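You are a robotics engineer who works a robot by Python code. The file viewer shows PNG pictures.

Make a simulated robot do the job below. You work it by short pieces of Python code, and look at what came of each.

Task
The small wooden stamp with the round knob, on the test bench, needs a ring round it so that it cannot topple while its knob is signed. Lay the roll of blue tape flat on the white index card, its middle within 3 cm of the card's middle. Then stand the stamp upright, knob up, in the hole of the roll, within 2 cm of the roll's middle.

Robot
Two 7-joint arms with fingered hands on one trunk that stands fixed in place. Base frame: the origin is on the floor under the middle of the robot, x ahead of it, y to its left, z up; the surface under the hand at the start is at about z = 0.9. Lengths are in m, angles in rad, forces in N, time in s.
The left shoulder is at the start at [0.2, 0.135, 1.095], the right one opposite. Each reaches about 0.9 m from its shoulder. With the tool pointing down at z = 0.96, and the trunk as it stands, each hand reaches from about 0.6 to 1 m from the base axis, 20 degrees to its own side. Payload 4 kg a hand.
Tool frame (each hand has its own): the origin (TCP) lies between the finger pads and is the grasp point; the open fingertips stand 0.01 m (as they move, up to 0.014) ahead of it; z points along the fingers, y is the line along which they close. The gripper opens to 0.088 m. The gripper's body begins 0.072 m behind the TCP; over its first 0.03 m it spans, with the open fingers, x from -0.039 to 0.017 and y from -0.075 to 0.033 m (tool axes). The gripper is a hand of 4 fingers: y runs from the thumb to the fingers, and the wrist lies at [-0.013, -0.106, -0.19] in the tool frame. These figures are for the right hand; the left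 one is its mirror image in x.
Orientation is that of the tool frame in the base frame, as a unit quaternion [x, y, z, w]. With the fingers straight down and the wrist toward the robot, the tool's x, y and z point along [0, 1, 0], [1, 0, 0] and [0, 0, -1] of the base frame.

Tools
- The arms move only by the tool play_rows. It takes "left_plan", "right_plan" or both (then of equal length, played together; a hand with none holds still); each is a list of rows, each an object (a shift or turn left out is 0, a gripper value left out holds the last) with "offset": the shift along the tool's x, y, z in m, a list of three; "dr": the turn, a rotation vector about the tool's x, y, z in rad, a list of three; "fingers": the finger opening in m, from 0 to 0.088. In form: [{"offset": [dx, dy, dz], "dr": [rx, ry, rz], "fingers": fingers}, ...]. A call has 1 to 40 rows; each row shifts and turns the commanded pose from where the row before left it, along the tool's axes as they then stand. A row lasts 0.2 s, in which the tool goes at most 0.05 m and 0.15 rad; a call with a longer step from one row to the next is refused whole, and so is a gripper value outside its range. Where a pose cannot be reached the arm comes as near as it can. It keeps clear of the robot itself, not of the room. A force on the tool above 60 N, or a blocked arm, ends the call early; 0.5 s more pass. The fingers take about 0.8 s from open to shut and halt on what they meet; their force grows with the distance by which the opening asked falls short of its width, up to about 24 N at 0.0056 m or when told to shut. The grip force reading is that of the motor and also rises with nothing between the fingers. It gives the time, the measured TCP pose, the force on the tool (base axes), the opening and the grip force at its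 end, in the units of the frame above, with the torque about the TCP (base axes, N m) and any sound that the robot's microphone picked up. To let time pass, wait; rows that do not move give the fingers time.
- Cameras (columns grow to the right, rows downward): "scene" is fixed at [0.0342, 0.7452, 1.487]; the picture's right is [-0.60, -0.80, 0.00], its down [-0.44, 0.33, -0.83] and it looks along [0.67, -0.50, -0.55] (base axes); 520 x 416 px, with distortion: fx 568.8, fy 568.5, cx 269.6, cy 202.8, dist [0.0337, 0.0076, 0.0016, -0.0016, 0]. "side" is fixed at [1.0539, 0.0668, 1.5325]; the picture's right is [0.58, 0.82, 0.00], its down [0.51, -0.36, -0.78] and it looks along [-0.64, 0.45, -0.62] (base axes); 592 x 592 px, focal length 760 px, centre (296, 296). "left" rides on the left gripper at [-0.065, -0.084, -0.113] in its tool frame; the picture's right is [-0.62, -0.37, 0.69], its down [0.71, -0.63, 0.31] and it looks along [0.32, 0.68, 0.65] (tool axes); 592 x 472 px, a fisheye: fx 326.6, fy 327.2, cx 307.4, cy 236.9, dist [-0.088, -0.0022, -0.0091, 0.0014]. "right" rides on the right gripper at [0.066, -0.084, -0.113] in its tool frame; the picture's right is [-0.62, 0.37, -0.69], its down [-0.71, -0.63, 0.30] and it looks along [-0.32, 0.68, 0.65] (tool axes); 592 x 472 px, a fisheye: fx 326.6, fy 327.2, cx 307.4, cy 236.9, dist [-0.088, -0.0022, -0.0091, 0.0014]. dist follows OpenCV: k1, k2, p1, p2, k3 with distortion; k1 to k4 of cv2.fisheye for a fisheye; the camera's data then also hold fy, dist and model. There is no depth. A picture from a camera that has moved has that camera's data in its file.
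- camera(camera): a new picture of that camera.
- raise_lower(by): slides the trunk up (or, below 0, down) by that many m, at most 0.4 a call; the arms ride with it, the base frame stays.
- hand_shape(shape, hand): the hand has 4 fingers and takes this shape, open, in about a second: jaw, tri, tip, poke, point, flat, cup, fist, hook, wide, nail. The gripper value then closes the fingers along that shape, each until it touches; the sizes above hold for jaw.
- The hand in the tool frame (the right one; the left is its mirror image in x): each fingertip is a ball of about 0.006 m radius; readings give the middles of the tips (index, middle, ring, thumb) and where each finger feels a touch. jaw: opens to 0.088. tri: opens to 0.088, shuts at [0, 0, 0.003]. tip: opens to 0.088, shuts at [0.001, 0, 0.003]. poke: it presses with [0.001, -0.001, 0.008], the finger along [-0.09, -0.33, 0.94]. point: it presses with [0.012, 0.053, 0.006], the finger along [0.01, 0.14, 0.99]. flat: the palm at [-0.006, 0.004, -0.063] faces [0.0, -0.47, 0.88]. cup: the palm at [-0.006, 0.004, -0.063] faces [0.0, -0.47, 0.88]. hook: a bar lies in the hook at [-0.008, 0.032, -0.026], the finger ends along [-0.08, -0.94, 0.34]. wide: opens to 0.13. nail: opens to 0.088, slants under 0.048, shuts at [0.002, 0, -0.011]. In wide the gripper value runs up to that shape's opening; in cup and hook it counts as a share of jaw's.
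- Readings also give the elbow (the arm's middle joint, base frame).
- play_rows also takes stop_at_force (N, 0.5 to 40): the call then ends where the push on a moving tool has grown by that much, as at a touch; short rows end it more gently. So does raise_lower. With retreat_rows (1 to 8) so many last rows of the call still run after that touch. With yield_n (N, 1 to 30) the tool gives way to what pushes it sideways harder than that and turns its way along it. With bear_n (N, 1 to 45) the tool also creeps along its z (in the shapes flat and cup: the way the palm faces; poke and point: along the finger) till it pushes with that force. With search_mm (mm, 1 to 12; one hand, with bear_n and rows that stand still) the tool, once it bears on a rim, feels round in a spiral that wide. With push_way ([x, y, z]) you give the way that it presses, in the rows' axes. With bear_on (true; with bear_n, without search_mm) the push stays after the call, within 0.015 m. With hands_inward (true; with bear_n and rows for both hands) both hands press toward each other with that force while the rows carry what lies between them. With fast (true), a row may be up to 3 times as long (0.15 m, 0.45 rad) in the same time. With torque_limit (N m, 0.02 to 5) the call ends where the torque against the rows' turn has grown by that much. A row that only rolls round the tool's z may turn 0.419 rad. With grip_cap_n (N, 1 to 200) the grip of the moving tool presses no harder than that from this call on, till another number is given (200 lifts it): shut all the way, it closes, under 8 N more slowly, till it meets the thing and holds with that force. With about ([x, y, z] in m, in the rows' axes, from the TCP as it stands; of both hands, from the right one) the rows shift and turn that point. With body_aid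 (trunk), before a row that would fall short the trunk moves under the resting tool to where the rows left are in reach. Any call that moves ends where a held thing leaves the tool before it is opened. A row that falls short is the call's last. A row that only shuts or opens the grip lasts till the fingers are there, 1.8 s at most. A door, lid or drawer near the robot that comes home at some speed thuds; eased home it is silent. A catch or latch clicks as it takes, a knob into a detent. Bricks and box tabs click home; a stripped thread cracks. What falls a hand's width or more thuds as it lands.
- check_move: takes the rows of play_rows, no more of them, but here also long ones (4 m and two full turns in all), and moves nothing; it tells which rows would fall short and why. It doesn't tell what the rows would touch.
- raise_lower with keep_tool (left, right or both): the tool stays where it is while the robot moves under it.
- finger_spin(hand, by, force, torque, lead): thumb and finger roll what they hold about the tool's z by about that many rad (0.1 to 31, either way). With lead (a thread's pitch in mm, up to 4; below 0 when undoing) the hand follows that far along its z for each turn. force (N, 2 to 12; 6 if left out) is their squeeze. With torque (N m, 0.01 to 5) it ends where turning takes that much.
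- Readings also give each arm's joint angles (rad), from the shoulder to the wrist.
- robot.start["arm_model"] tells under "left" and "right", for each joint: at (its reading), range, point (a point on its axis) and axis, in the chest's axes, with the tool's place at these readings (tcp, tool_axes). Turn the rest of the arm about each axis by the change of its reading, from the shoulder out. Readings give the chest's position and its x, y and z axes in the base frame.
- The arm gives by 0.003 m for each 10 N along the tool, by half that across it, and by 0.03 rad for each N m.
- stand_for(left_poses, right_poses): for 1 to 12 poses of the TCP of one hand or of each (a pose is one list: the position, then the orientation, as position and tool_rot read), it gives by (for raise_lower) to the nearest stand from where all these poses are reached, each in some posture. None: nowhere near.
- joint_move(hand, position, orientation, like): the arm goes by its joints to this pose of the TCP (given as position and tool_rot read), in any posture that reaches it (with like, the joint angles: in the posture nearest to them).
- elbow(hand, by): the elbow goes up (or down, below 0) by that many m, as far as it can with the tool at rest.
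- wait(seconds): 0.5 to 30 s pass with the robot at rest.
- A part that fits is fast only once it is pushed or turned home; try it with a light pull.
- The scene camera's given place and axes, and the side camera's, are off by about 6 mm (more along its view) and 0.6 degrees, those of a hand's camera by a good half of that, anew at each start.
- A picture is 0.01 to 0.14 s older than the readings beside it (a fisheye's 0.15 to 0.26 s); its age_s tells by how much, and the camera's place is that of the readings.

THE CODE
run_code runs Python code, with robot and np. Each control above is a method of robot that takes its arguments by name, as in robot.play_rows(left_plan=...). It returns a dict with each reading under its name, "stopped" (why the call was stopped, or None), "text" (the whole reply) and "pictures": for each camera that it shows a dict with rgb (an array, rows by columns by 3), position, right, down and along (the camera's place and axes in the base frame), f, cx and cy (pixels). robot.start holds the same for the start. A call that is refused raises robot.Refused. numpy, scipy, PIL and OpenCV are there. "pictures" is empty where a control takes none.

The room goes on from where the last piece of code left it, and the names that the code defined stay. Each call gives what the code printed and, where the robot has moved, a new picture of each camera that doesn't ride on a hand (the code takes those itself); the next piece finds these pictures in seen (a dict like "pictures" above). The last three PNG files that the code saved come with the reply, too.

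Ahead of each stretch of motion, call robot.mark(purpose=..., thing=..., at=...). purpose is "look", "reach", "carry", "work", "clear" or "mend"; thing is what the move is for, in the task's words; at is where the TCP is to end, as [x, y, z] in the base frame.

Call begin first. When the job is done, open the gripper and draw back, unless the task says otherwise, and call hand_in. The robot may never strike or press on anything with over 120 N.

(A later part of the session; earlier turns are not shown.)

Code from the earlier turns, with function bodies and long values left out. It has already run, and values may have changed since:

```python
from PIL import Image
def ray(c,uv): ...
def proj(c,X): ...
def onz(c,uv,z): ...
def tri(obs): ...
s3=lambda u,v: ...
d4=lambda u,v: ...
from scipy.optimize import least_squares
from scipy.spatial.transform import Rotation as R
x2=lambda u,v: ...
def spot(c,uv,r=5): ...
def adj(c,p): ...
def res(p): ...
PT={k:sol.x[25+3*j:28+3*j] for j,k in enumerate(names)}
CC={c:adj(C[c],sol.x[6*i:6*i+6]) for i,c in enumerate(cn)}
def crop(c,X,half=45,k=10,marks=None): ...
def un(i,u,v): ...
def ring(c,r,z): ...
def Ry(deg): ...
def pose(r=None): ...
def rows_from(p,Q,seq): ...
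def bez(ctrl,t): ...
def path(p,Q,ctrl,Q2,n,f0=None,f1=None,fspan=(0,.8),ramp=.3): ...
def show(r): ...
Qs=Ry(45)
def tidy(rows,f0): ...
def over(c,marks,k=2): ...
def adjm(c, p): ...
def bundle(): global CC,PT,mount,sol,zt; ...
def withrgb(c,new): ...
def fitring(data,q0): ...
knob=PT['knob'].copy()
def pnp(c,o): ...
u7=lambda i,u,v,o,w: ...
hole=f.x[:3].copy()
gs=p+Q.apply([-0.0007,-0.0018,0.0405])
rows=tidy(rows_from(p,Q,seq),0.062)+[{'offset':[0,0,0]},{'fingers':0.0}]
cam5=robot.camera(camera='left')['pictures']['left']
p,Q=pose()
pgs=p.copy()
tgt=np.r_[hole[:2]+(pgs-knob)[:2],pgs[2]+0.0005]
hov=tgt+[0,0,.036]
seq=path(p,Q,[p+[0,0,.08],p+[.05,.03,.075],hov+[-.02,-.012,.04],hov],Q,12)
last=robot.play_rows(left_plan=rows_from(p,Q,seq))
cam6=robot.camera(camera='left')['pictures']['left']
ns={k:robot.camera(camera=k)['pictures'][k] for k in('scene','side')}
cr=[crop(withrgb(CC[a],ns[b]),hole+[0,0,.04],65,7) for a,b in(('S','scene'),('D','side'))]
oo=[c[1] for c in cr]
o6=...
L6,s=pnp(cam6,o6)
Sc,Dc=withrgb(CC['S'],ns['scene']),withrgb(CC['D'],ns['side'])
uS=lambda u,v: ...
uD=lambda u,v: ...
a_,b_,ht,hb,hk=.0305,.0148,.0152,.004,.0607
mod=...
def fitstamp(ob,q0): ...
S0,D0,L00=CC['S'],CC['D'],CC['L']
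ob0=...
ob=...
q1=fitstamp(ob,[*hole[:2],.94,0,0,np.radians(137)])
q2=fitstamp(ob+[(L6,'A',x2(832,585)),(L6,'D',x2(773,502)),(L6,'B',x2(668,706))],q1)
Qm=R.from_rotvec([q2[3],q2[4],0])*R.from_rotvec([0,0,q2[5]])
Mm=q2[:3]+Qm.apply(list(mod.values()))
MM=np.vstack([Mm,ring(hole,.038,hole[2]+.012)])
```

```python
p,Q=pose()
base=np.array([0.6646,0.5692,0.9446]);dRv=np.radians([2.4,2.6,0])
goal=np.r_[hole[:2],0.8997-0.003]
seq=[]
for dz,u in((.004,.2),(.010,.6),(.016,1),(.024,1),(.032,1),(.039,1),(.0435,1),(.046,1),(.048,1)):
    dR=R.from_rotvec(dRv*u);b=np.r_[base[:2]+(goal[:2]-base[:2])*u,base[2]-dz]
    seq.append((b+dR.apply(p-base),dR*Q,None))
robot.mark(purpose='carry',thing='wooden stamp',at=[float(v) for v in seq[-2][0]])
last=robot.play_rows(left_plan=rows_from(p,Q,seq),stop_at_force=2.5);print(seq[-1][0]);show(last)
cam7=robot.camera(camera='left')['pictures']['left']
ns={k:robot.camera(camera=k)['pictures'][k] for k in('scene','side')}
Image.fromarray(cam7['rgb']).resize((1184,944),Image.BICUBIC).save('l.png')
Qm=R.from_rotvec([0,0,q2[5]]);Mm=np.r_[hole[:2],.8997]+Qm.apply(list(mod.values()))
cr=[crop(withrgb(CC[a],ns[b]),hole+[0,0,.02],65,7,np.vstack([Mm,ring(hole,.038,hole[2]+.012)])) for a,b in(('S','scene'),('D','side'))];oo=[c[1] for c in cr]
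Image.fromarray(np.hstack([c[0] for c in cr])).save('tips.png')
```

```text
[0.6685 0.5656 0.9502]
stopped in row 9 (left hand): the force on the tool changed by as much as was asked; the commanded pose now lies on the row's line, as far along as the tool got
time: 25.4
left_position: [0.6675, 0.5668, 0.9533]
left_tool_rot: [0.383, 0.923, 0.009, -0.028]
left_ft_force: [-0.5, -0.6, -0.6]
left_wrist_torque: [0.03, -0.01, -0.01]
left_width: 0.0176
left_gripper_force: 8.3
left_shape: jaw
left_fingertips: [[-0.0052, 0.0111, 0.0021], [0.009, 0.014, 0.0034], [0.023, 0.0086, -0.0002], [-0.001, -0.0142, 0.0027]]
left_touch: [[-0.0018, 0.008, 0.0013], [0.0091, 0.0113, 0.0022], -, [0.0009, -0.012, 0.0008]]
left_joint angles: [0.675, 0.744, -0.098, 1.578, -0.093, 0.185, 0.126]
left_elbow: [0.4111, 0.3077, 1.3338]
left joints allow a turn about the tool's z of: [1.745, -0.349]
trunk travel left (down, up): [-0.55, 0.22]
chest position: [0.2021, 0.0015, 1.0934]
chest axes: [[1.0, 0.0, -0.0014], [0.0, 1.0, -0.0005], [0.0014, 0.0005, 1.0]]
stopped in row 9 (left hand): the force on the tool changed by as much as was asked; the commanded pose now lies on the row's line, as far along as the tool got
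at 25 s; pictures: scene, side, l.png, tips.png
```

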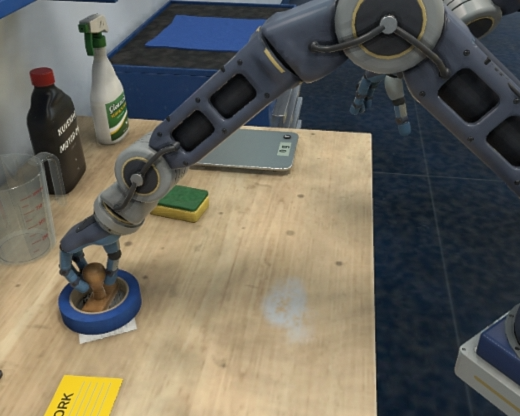

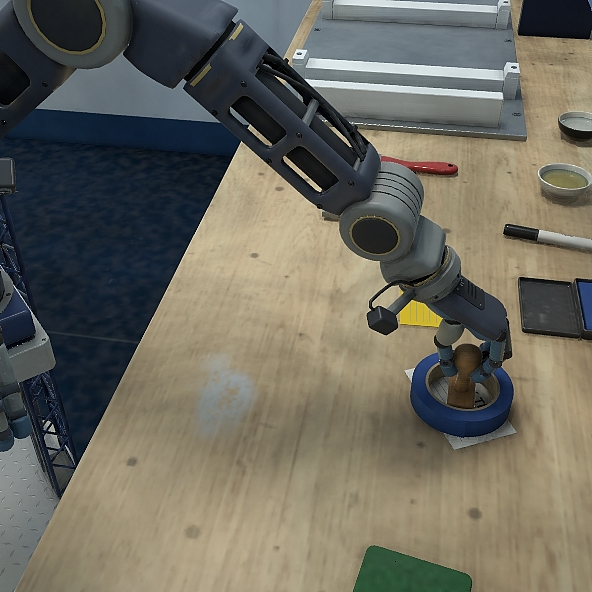

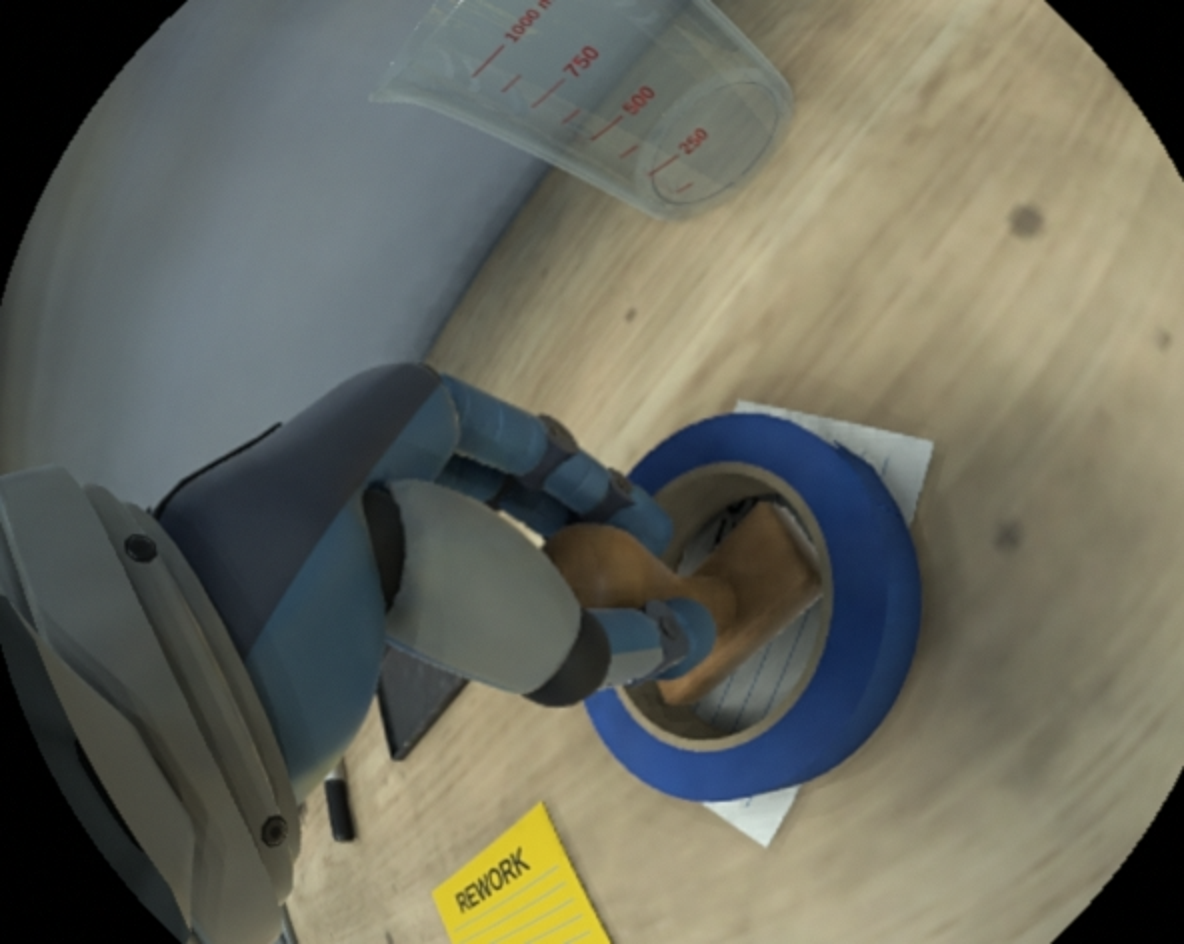

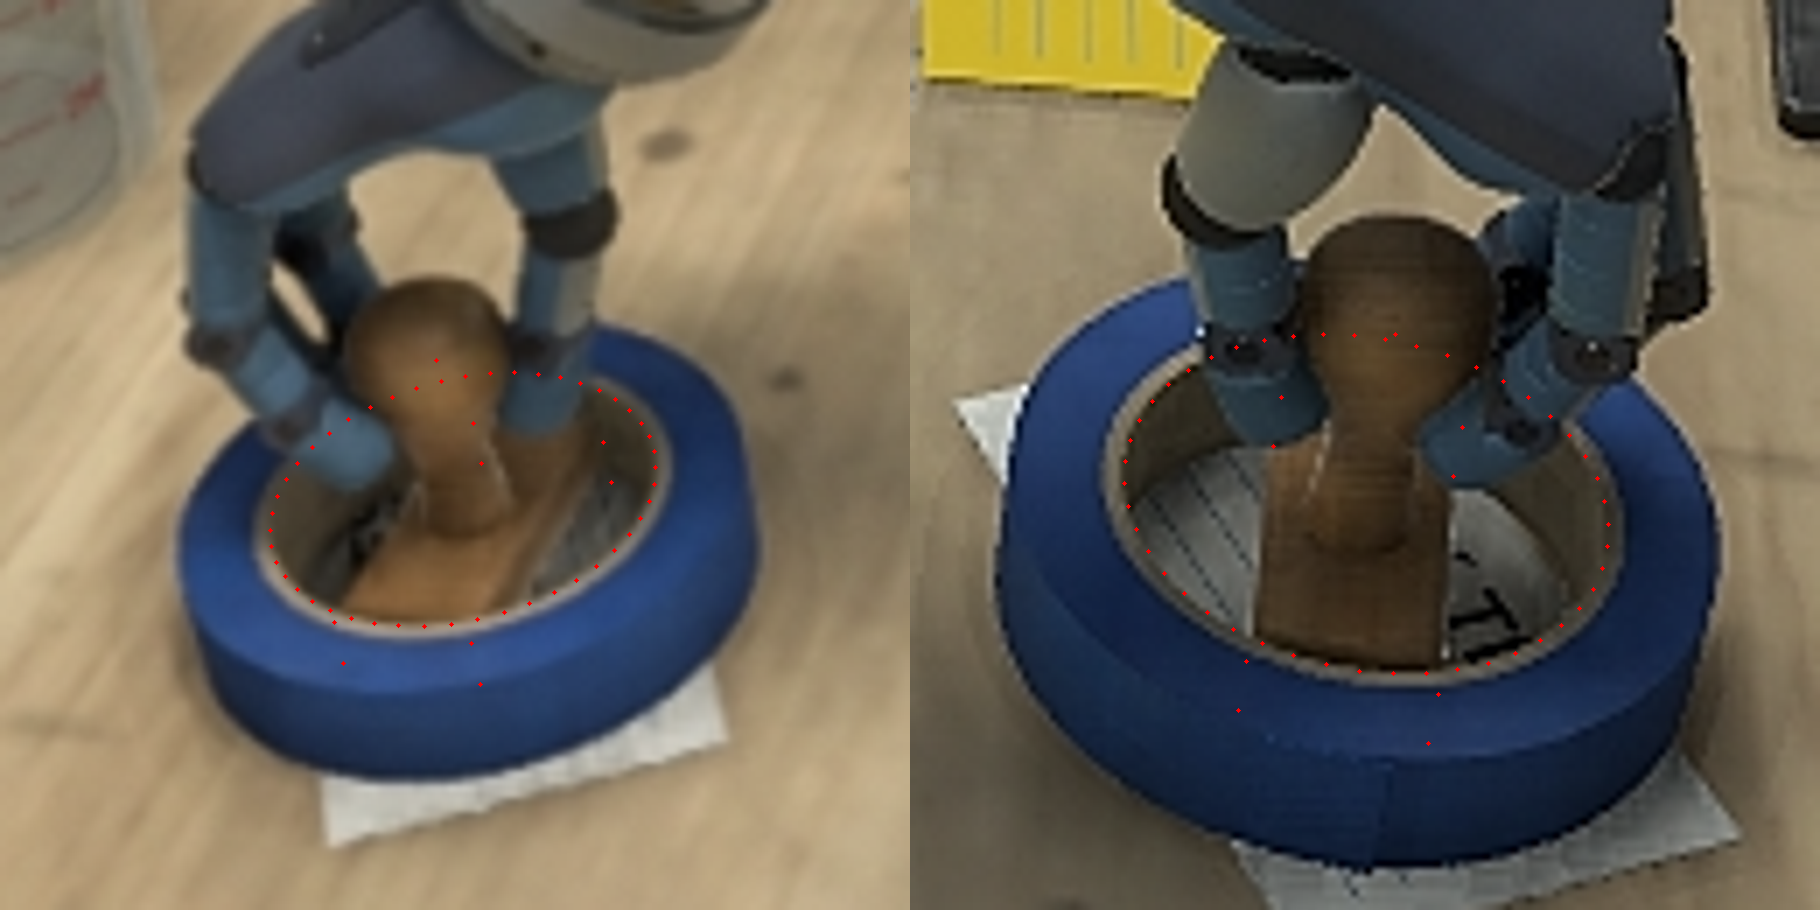

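```python
Sc,Dc=withrgb(CC['S'],ns['scene']),withrgb(CC['D'],ns['side'])
k,e=tri([(Sc,uS(427,356)),(Dc,uD(1400,309))]);print(k,e,'standing knob z',knob[2]+.0007)
print(tri([(Sc,uS(463,505)),(Dc,uD(1362,515))]))
print('ref neck foot',tri([(CC['S'],un(0,330,395)),(CC['D'],un(1,973,400))]))
```

```text
[0.6638 0.5722 0.9635] [np.float64(8.901574236954138e-06), np.float64(8.901574236832845e-06)] standing knob z 0.9603296903604909
(array([0.6657, 0.5704, 0.9213]), [np.float64(0.0005298761019211182), np.float64(0.0005298761019211794)])
ref neck foot (array([0.4796, 0.4614, 0.915 ]), [np.float64(0.00015610104922796303), np.float64(0.0001561010492279256)])
at 25 s; pictures: none, as the robot has not moved
```

```python
p,Q=pose()
e=p+[0,0,-.0035]
robot.mark(purpose='carry',thing='wooden stamp',at=[float(v) for v in e])
last=robot.play_rows(left_plan=rows_from(p,Q,[(p+[0,0,-.002],Q,None),(e,Q,None),(e,Q,0.021),(e,Q,0.027),(e,Q,0.036),(e,Q,0.056)]));show(last)
cam8=robot.camera(camera='left')['pictures']['left']
ns={k:robot.camera(camera=k)['pictures'][k] for k in('scene','side')}
Image.fromarray(cam8['rgb']).resize((1184,944),Image.BICUBIC).save('l.png')
cr=[crop(withrgb(CC[a],ns[b]),hole+[0,0,.02],65,7,np.vstack([Mm,ring(hole,.038,hole[2]+.012)])) for a,b in(('S','scene'),('D','side'))];oo=[c[1] for c in cr]
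Image.fromarray(np.hstack([c[0] for c in cr])).save('tips.png')
```

```text
None
time: 27.8
left_position: [0.668, 0.5664, 0.9513]
left_tool_rot: [0.383, 0.923, 0.009, -0.028]
left_ft_force: [-0.4, 0.3, 0.3]
left_mean force: [-0.02, -0.06, -0.01]
left_wrist_torque: [-0.02, -0.03, -0.01]
left_width: 0.0534
left_gripper_force: 0.2
left_shape: jaw
left_fingertips: [[-0.0051, 0.0328, 0.0022], [0.0088, 0.0327, 0.0037], [0.0228, 0.0342, 0.0], [-0.0001, -0.0341, 0.0022]]
left_joint angles: [0.672, 0.747, -0.099, 1.58, -0.093, 0.18, 0.127]
left_elbow: [0.41, 0.3053, 1.3352]
left joints allow a turn about the tool's z of: [1.745, -0.349]
trunk travel left (down, up): [-0.55, 0.22]
chest position: [0.2021, 0.0014, 1.0934]
chest axes: [[1.0, 0.0, -0.0014], [0.0, 1.0, -0.0005], [0.0014, 0.0005, 1.0]]
at 28 s; pictures: scene, side, l.png, tips.png
```

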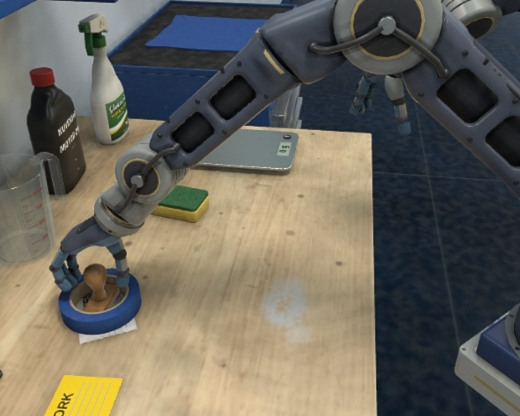

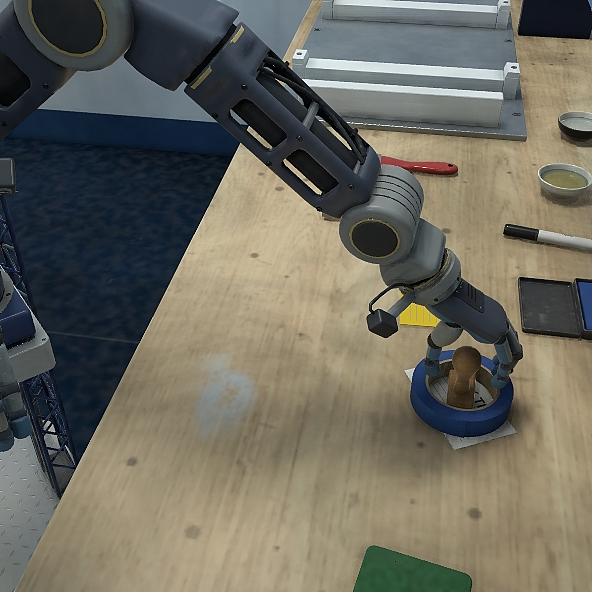

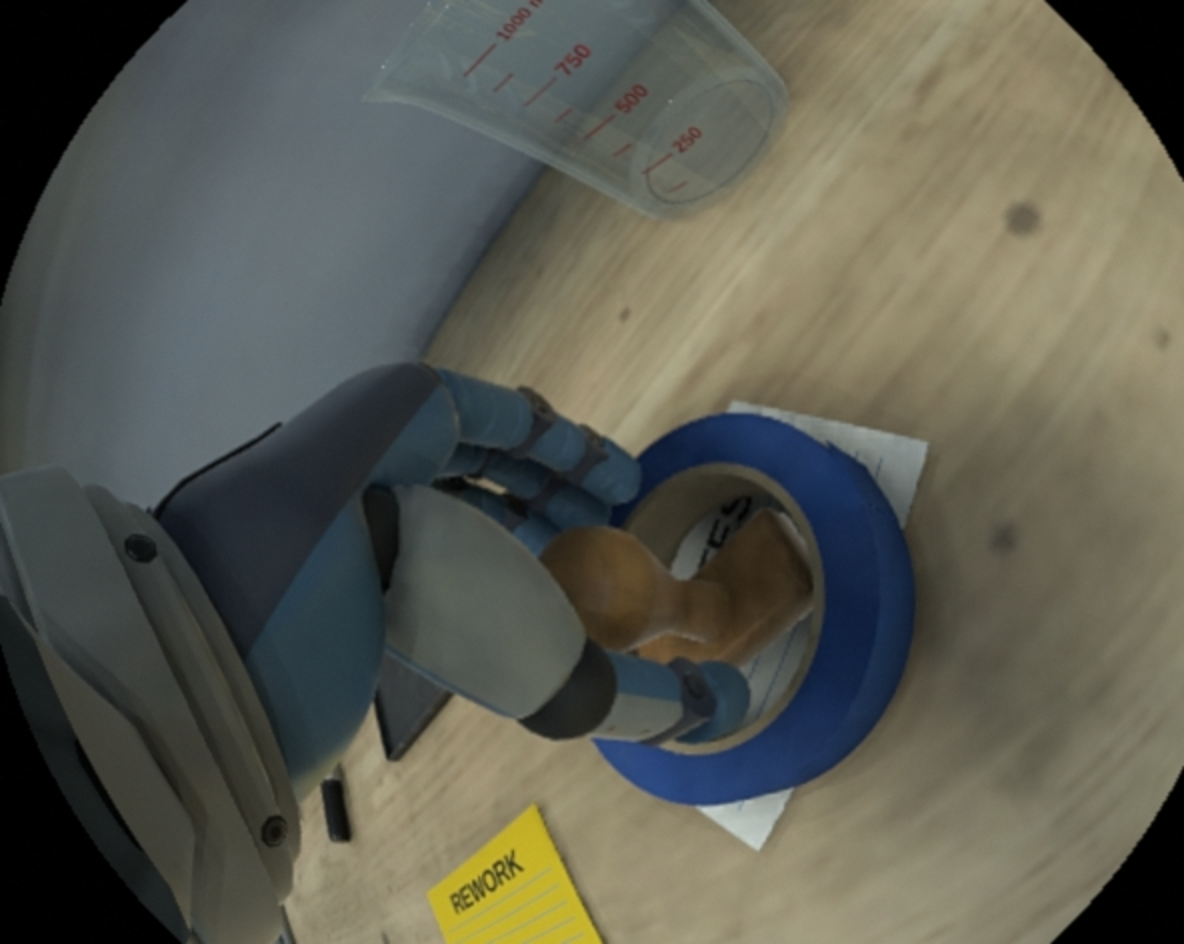

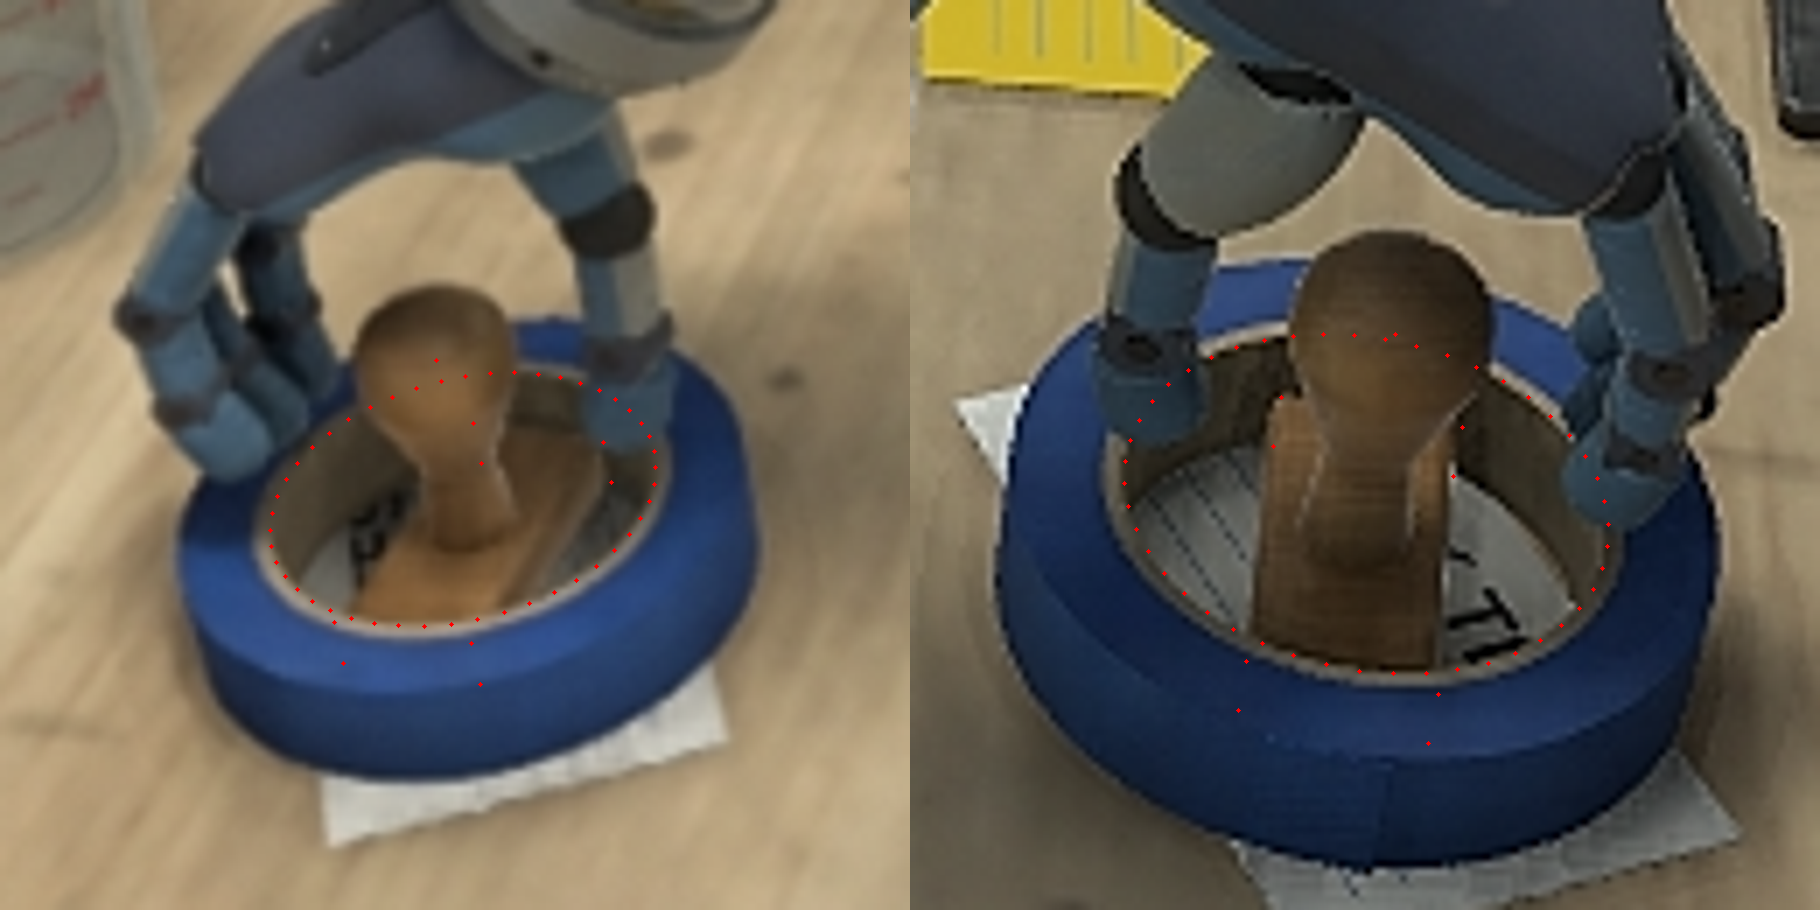

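```python
p,Q=pose()
end=np.array([0.585,0.49,1.11])
robot.mark(purpose='clear',thing='wooden stamp',at=[float(v) for v in end])
seq=path(p,Q,[p+[0,0,.08],p+[0,0,.13],end],Qs,8,0.056,0.088,fspan=(.25,.9))
last=robot.play_rows(left_plan=tidy(rows_from(p,Q,seq),0.056));show(last)
cam9=robot.camera(camera='left')['pictures']['left']
ns={k:robot.camera(camera=k)['pictures'][k] for k in('scene','side')}
Image.fromarray(cam9['rgb']).resize((1184,944),Image.BICUBIC).save('l.png')
cr=[crop(withrgb(CC[a],ns[b]),hole+[0,0,.02],65,7,np.vstack([Mm[-1:],ring(hole,.038,hole[2]+.012),[PT[k] for k in('c1','c2','c3','c4')]])) for a,b in(('S','scene'),('D','side'))];oo=[c[1] for c in cr]
Image.fromarray(np.hstack([c[0] for c in cr])).save('tips.png')
Sc,Dc=withrgb(CC['S'],ns['scene']),withrgb(CC['D'],ns['side'])
k,e=tri([(Sc,uS(437,364)),(Dc,uD(1391,328))]);print('knob',k,e,'from hole',k[:2]-hole[:2])
```

```text
None
time: 29.8
left_position: [0.5854, 0.4871, 1.1095]
left_tool_rot: [0.382, 0.924, 0.001, -0.002]
left_ft_force: [0.0, -0.7, 0.7]
left_wrist_torque: [-0.03, 0.04, 0.02]
left_width: 0.0825
left_gripper_force: 0.1
left_shape: jaw
left_fingertips: [[-0.0044, 0.0491, 0.0026], [0.009, 0.0494, 0.0033], [0.0237, 0.0505, 0.0003], [0.0003, -0.0503, 0.0003]]
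left_joint angles: [0.737, 0.244, -0.024, 1.876, -0.04, 0.375, 0.059]
left_elbow: [0.291, 0.2187, 1.4369]
left joints allow a turn about the tool's z of: [2.618, -2.618]
trunk travel left (down, up): [-0.55, 0.22]
chest position: [0.202, 0.0013, 1.0935]
chest axes: [[1.0, 0.0, -0.0012], [0.0, 1.0, -0.0004], [0.0012, 0.0004, 1.0]]
knob [0.6639 0.5706 0.9605] [np.float64(1.7715092727484835e-05), np.float64(1.7715092727412184e-05)] from hole [-0.0012  0.0004]
at 30 s; pictures: scene, side, l.png, tips.png
```

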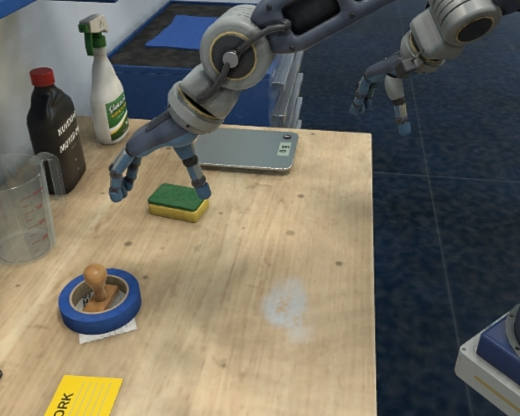

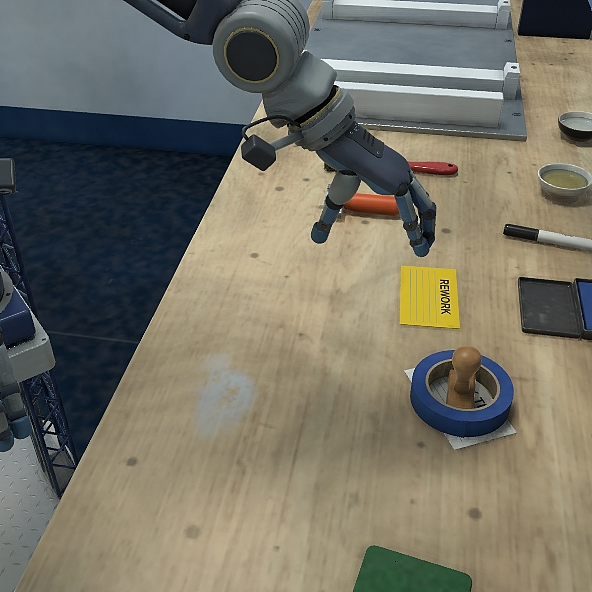

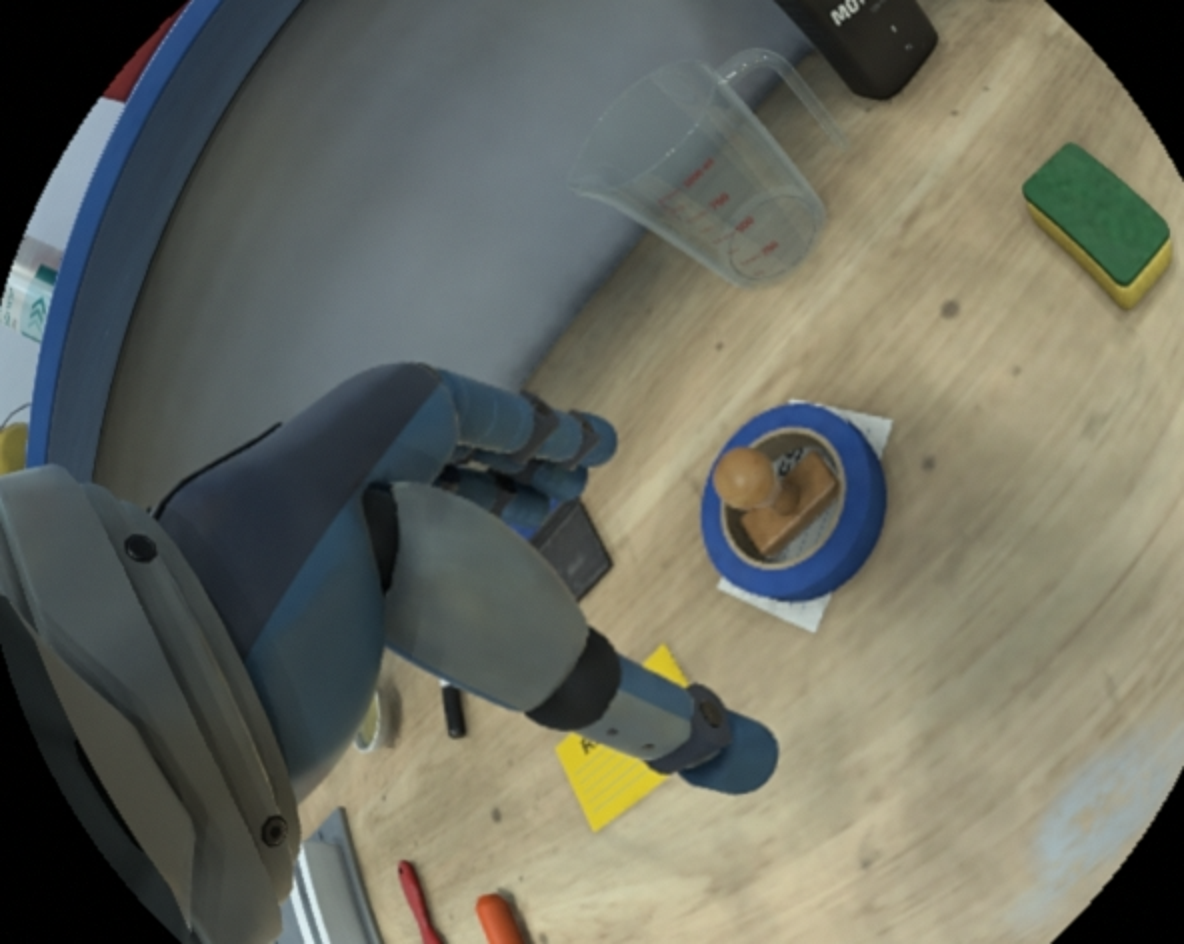

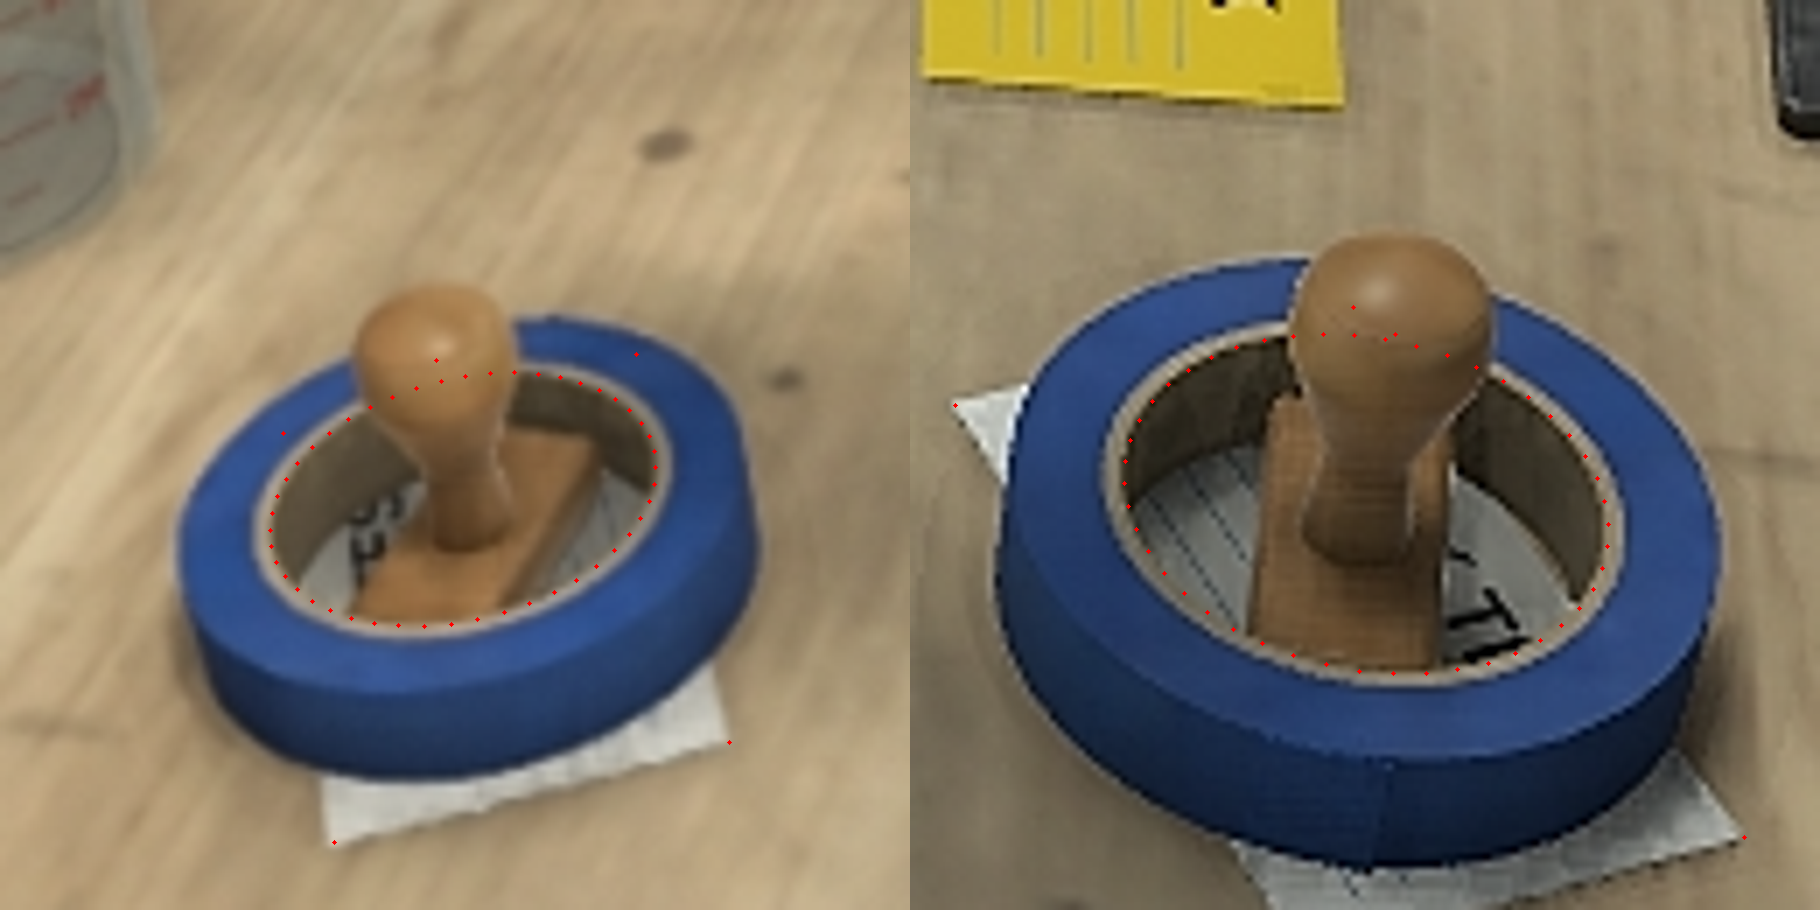

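Request:
hand_in()

```text
Handed in.
```

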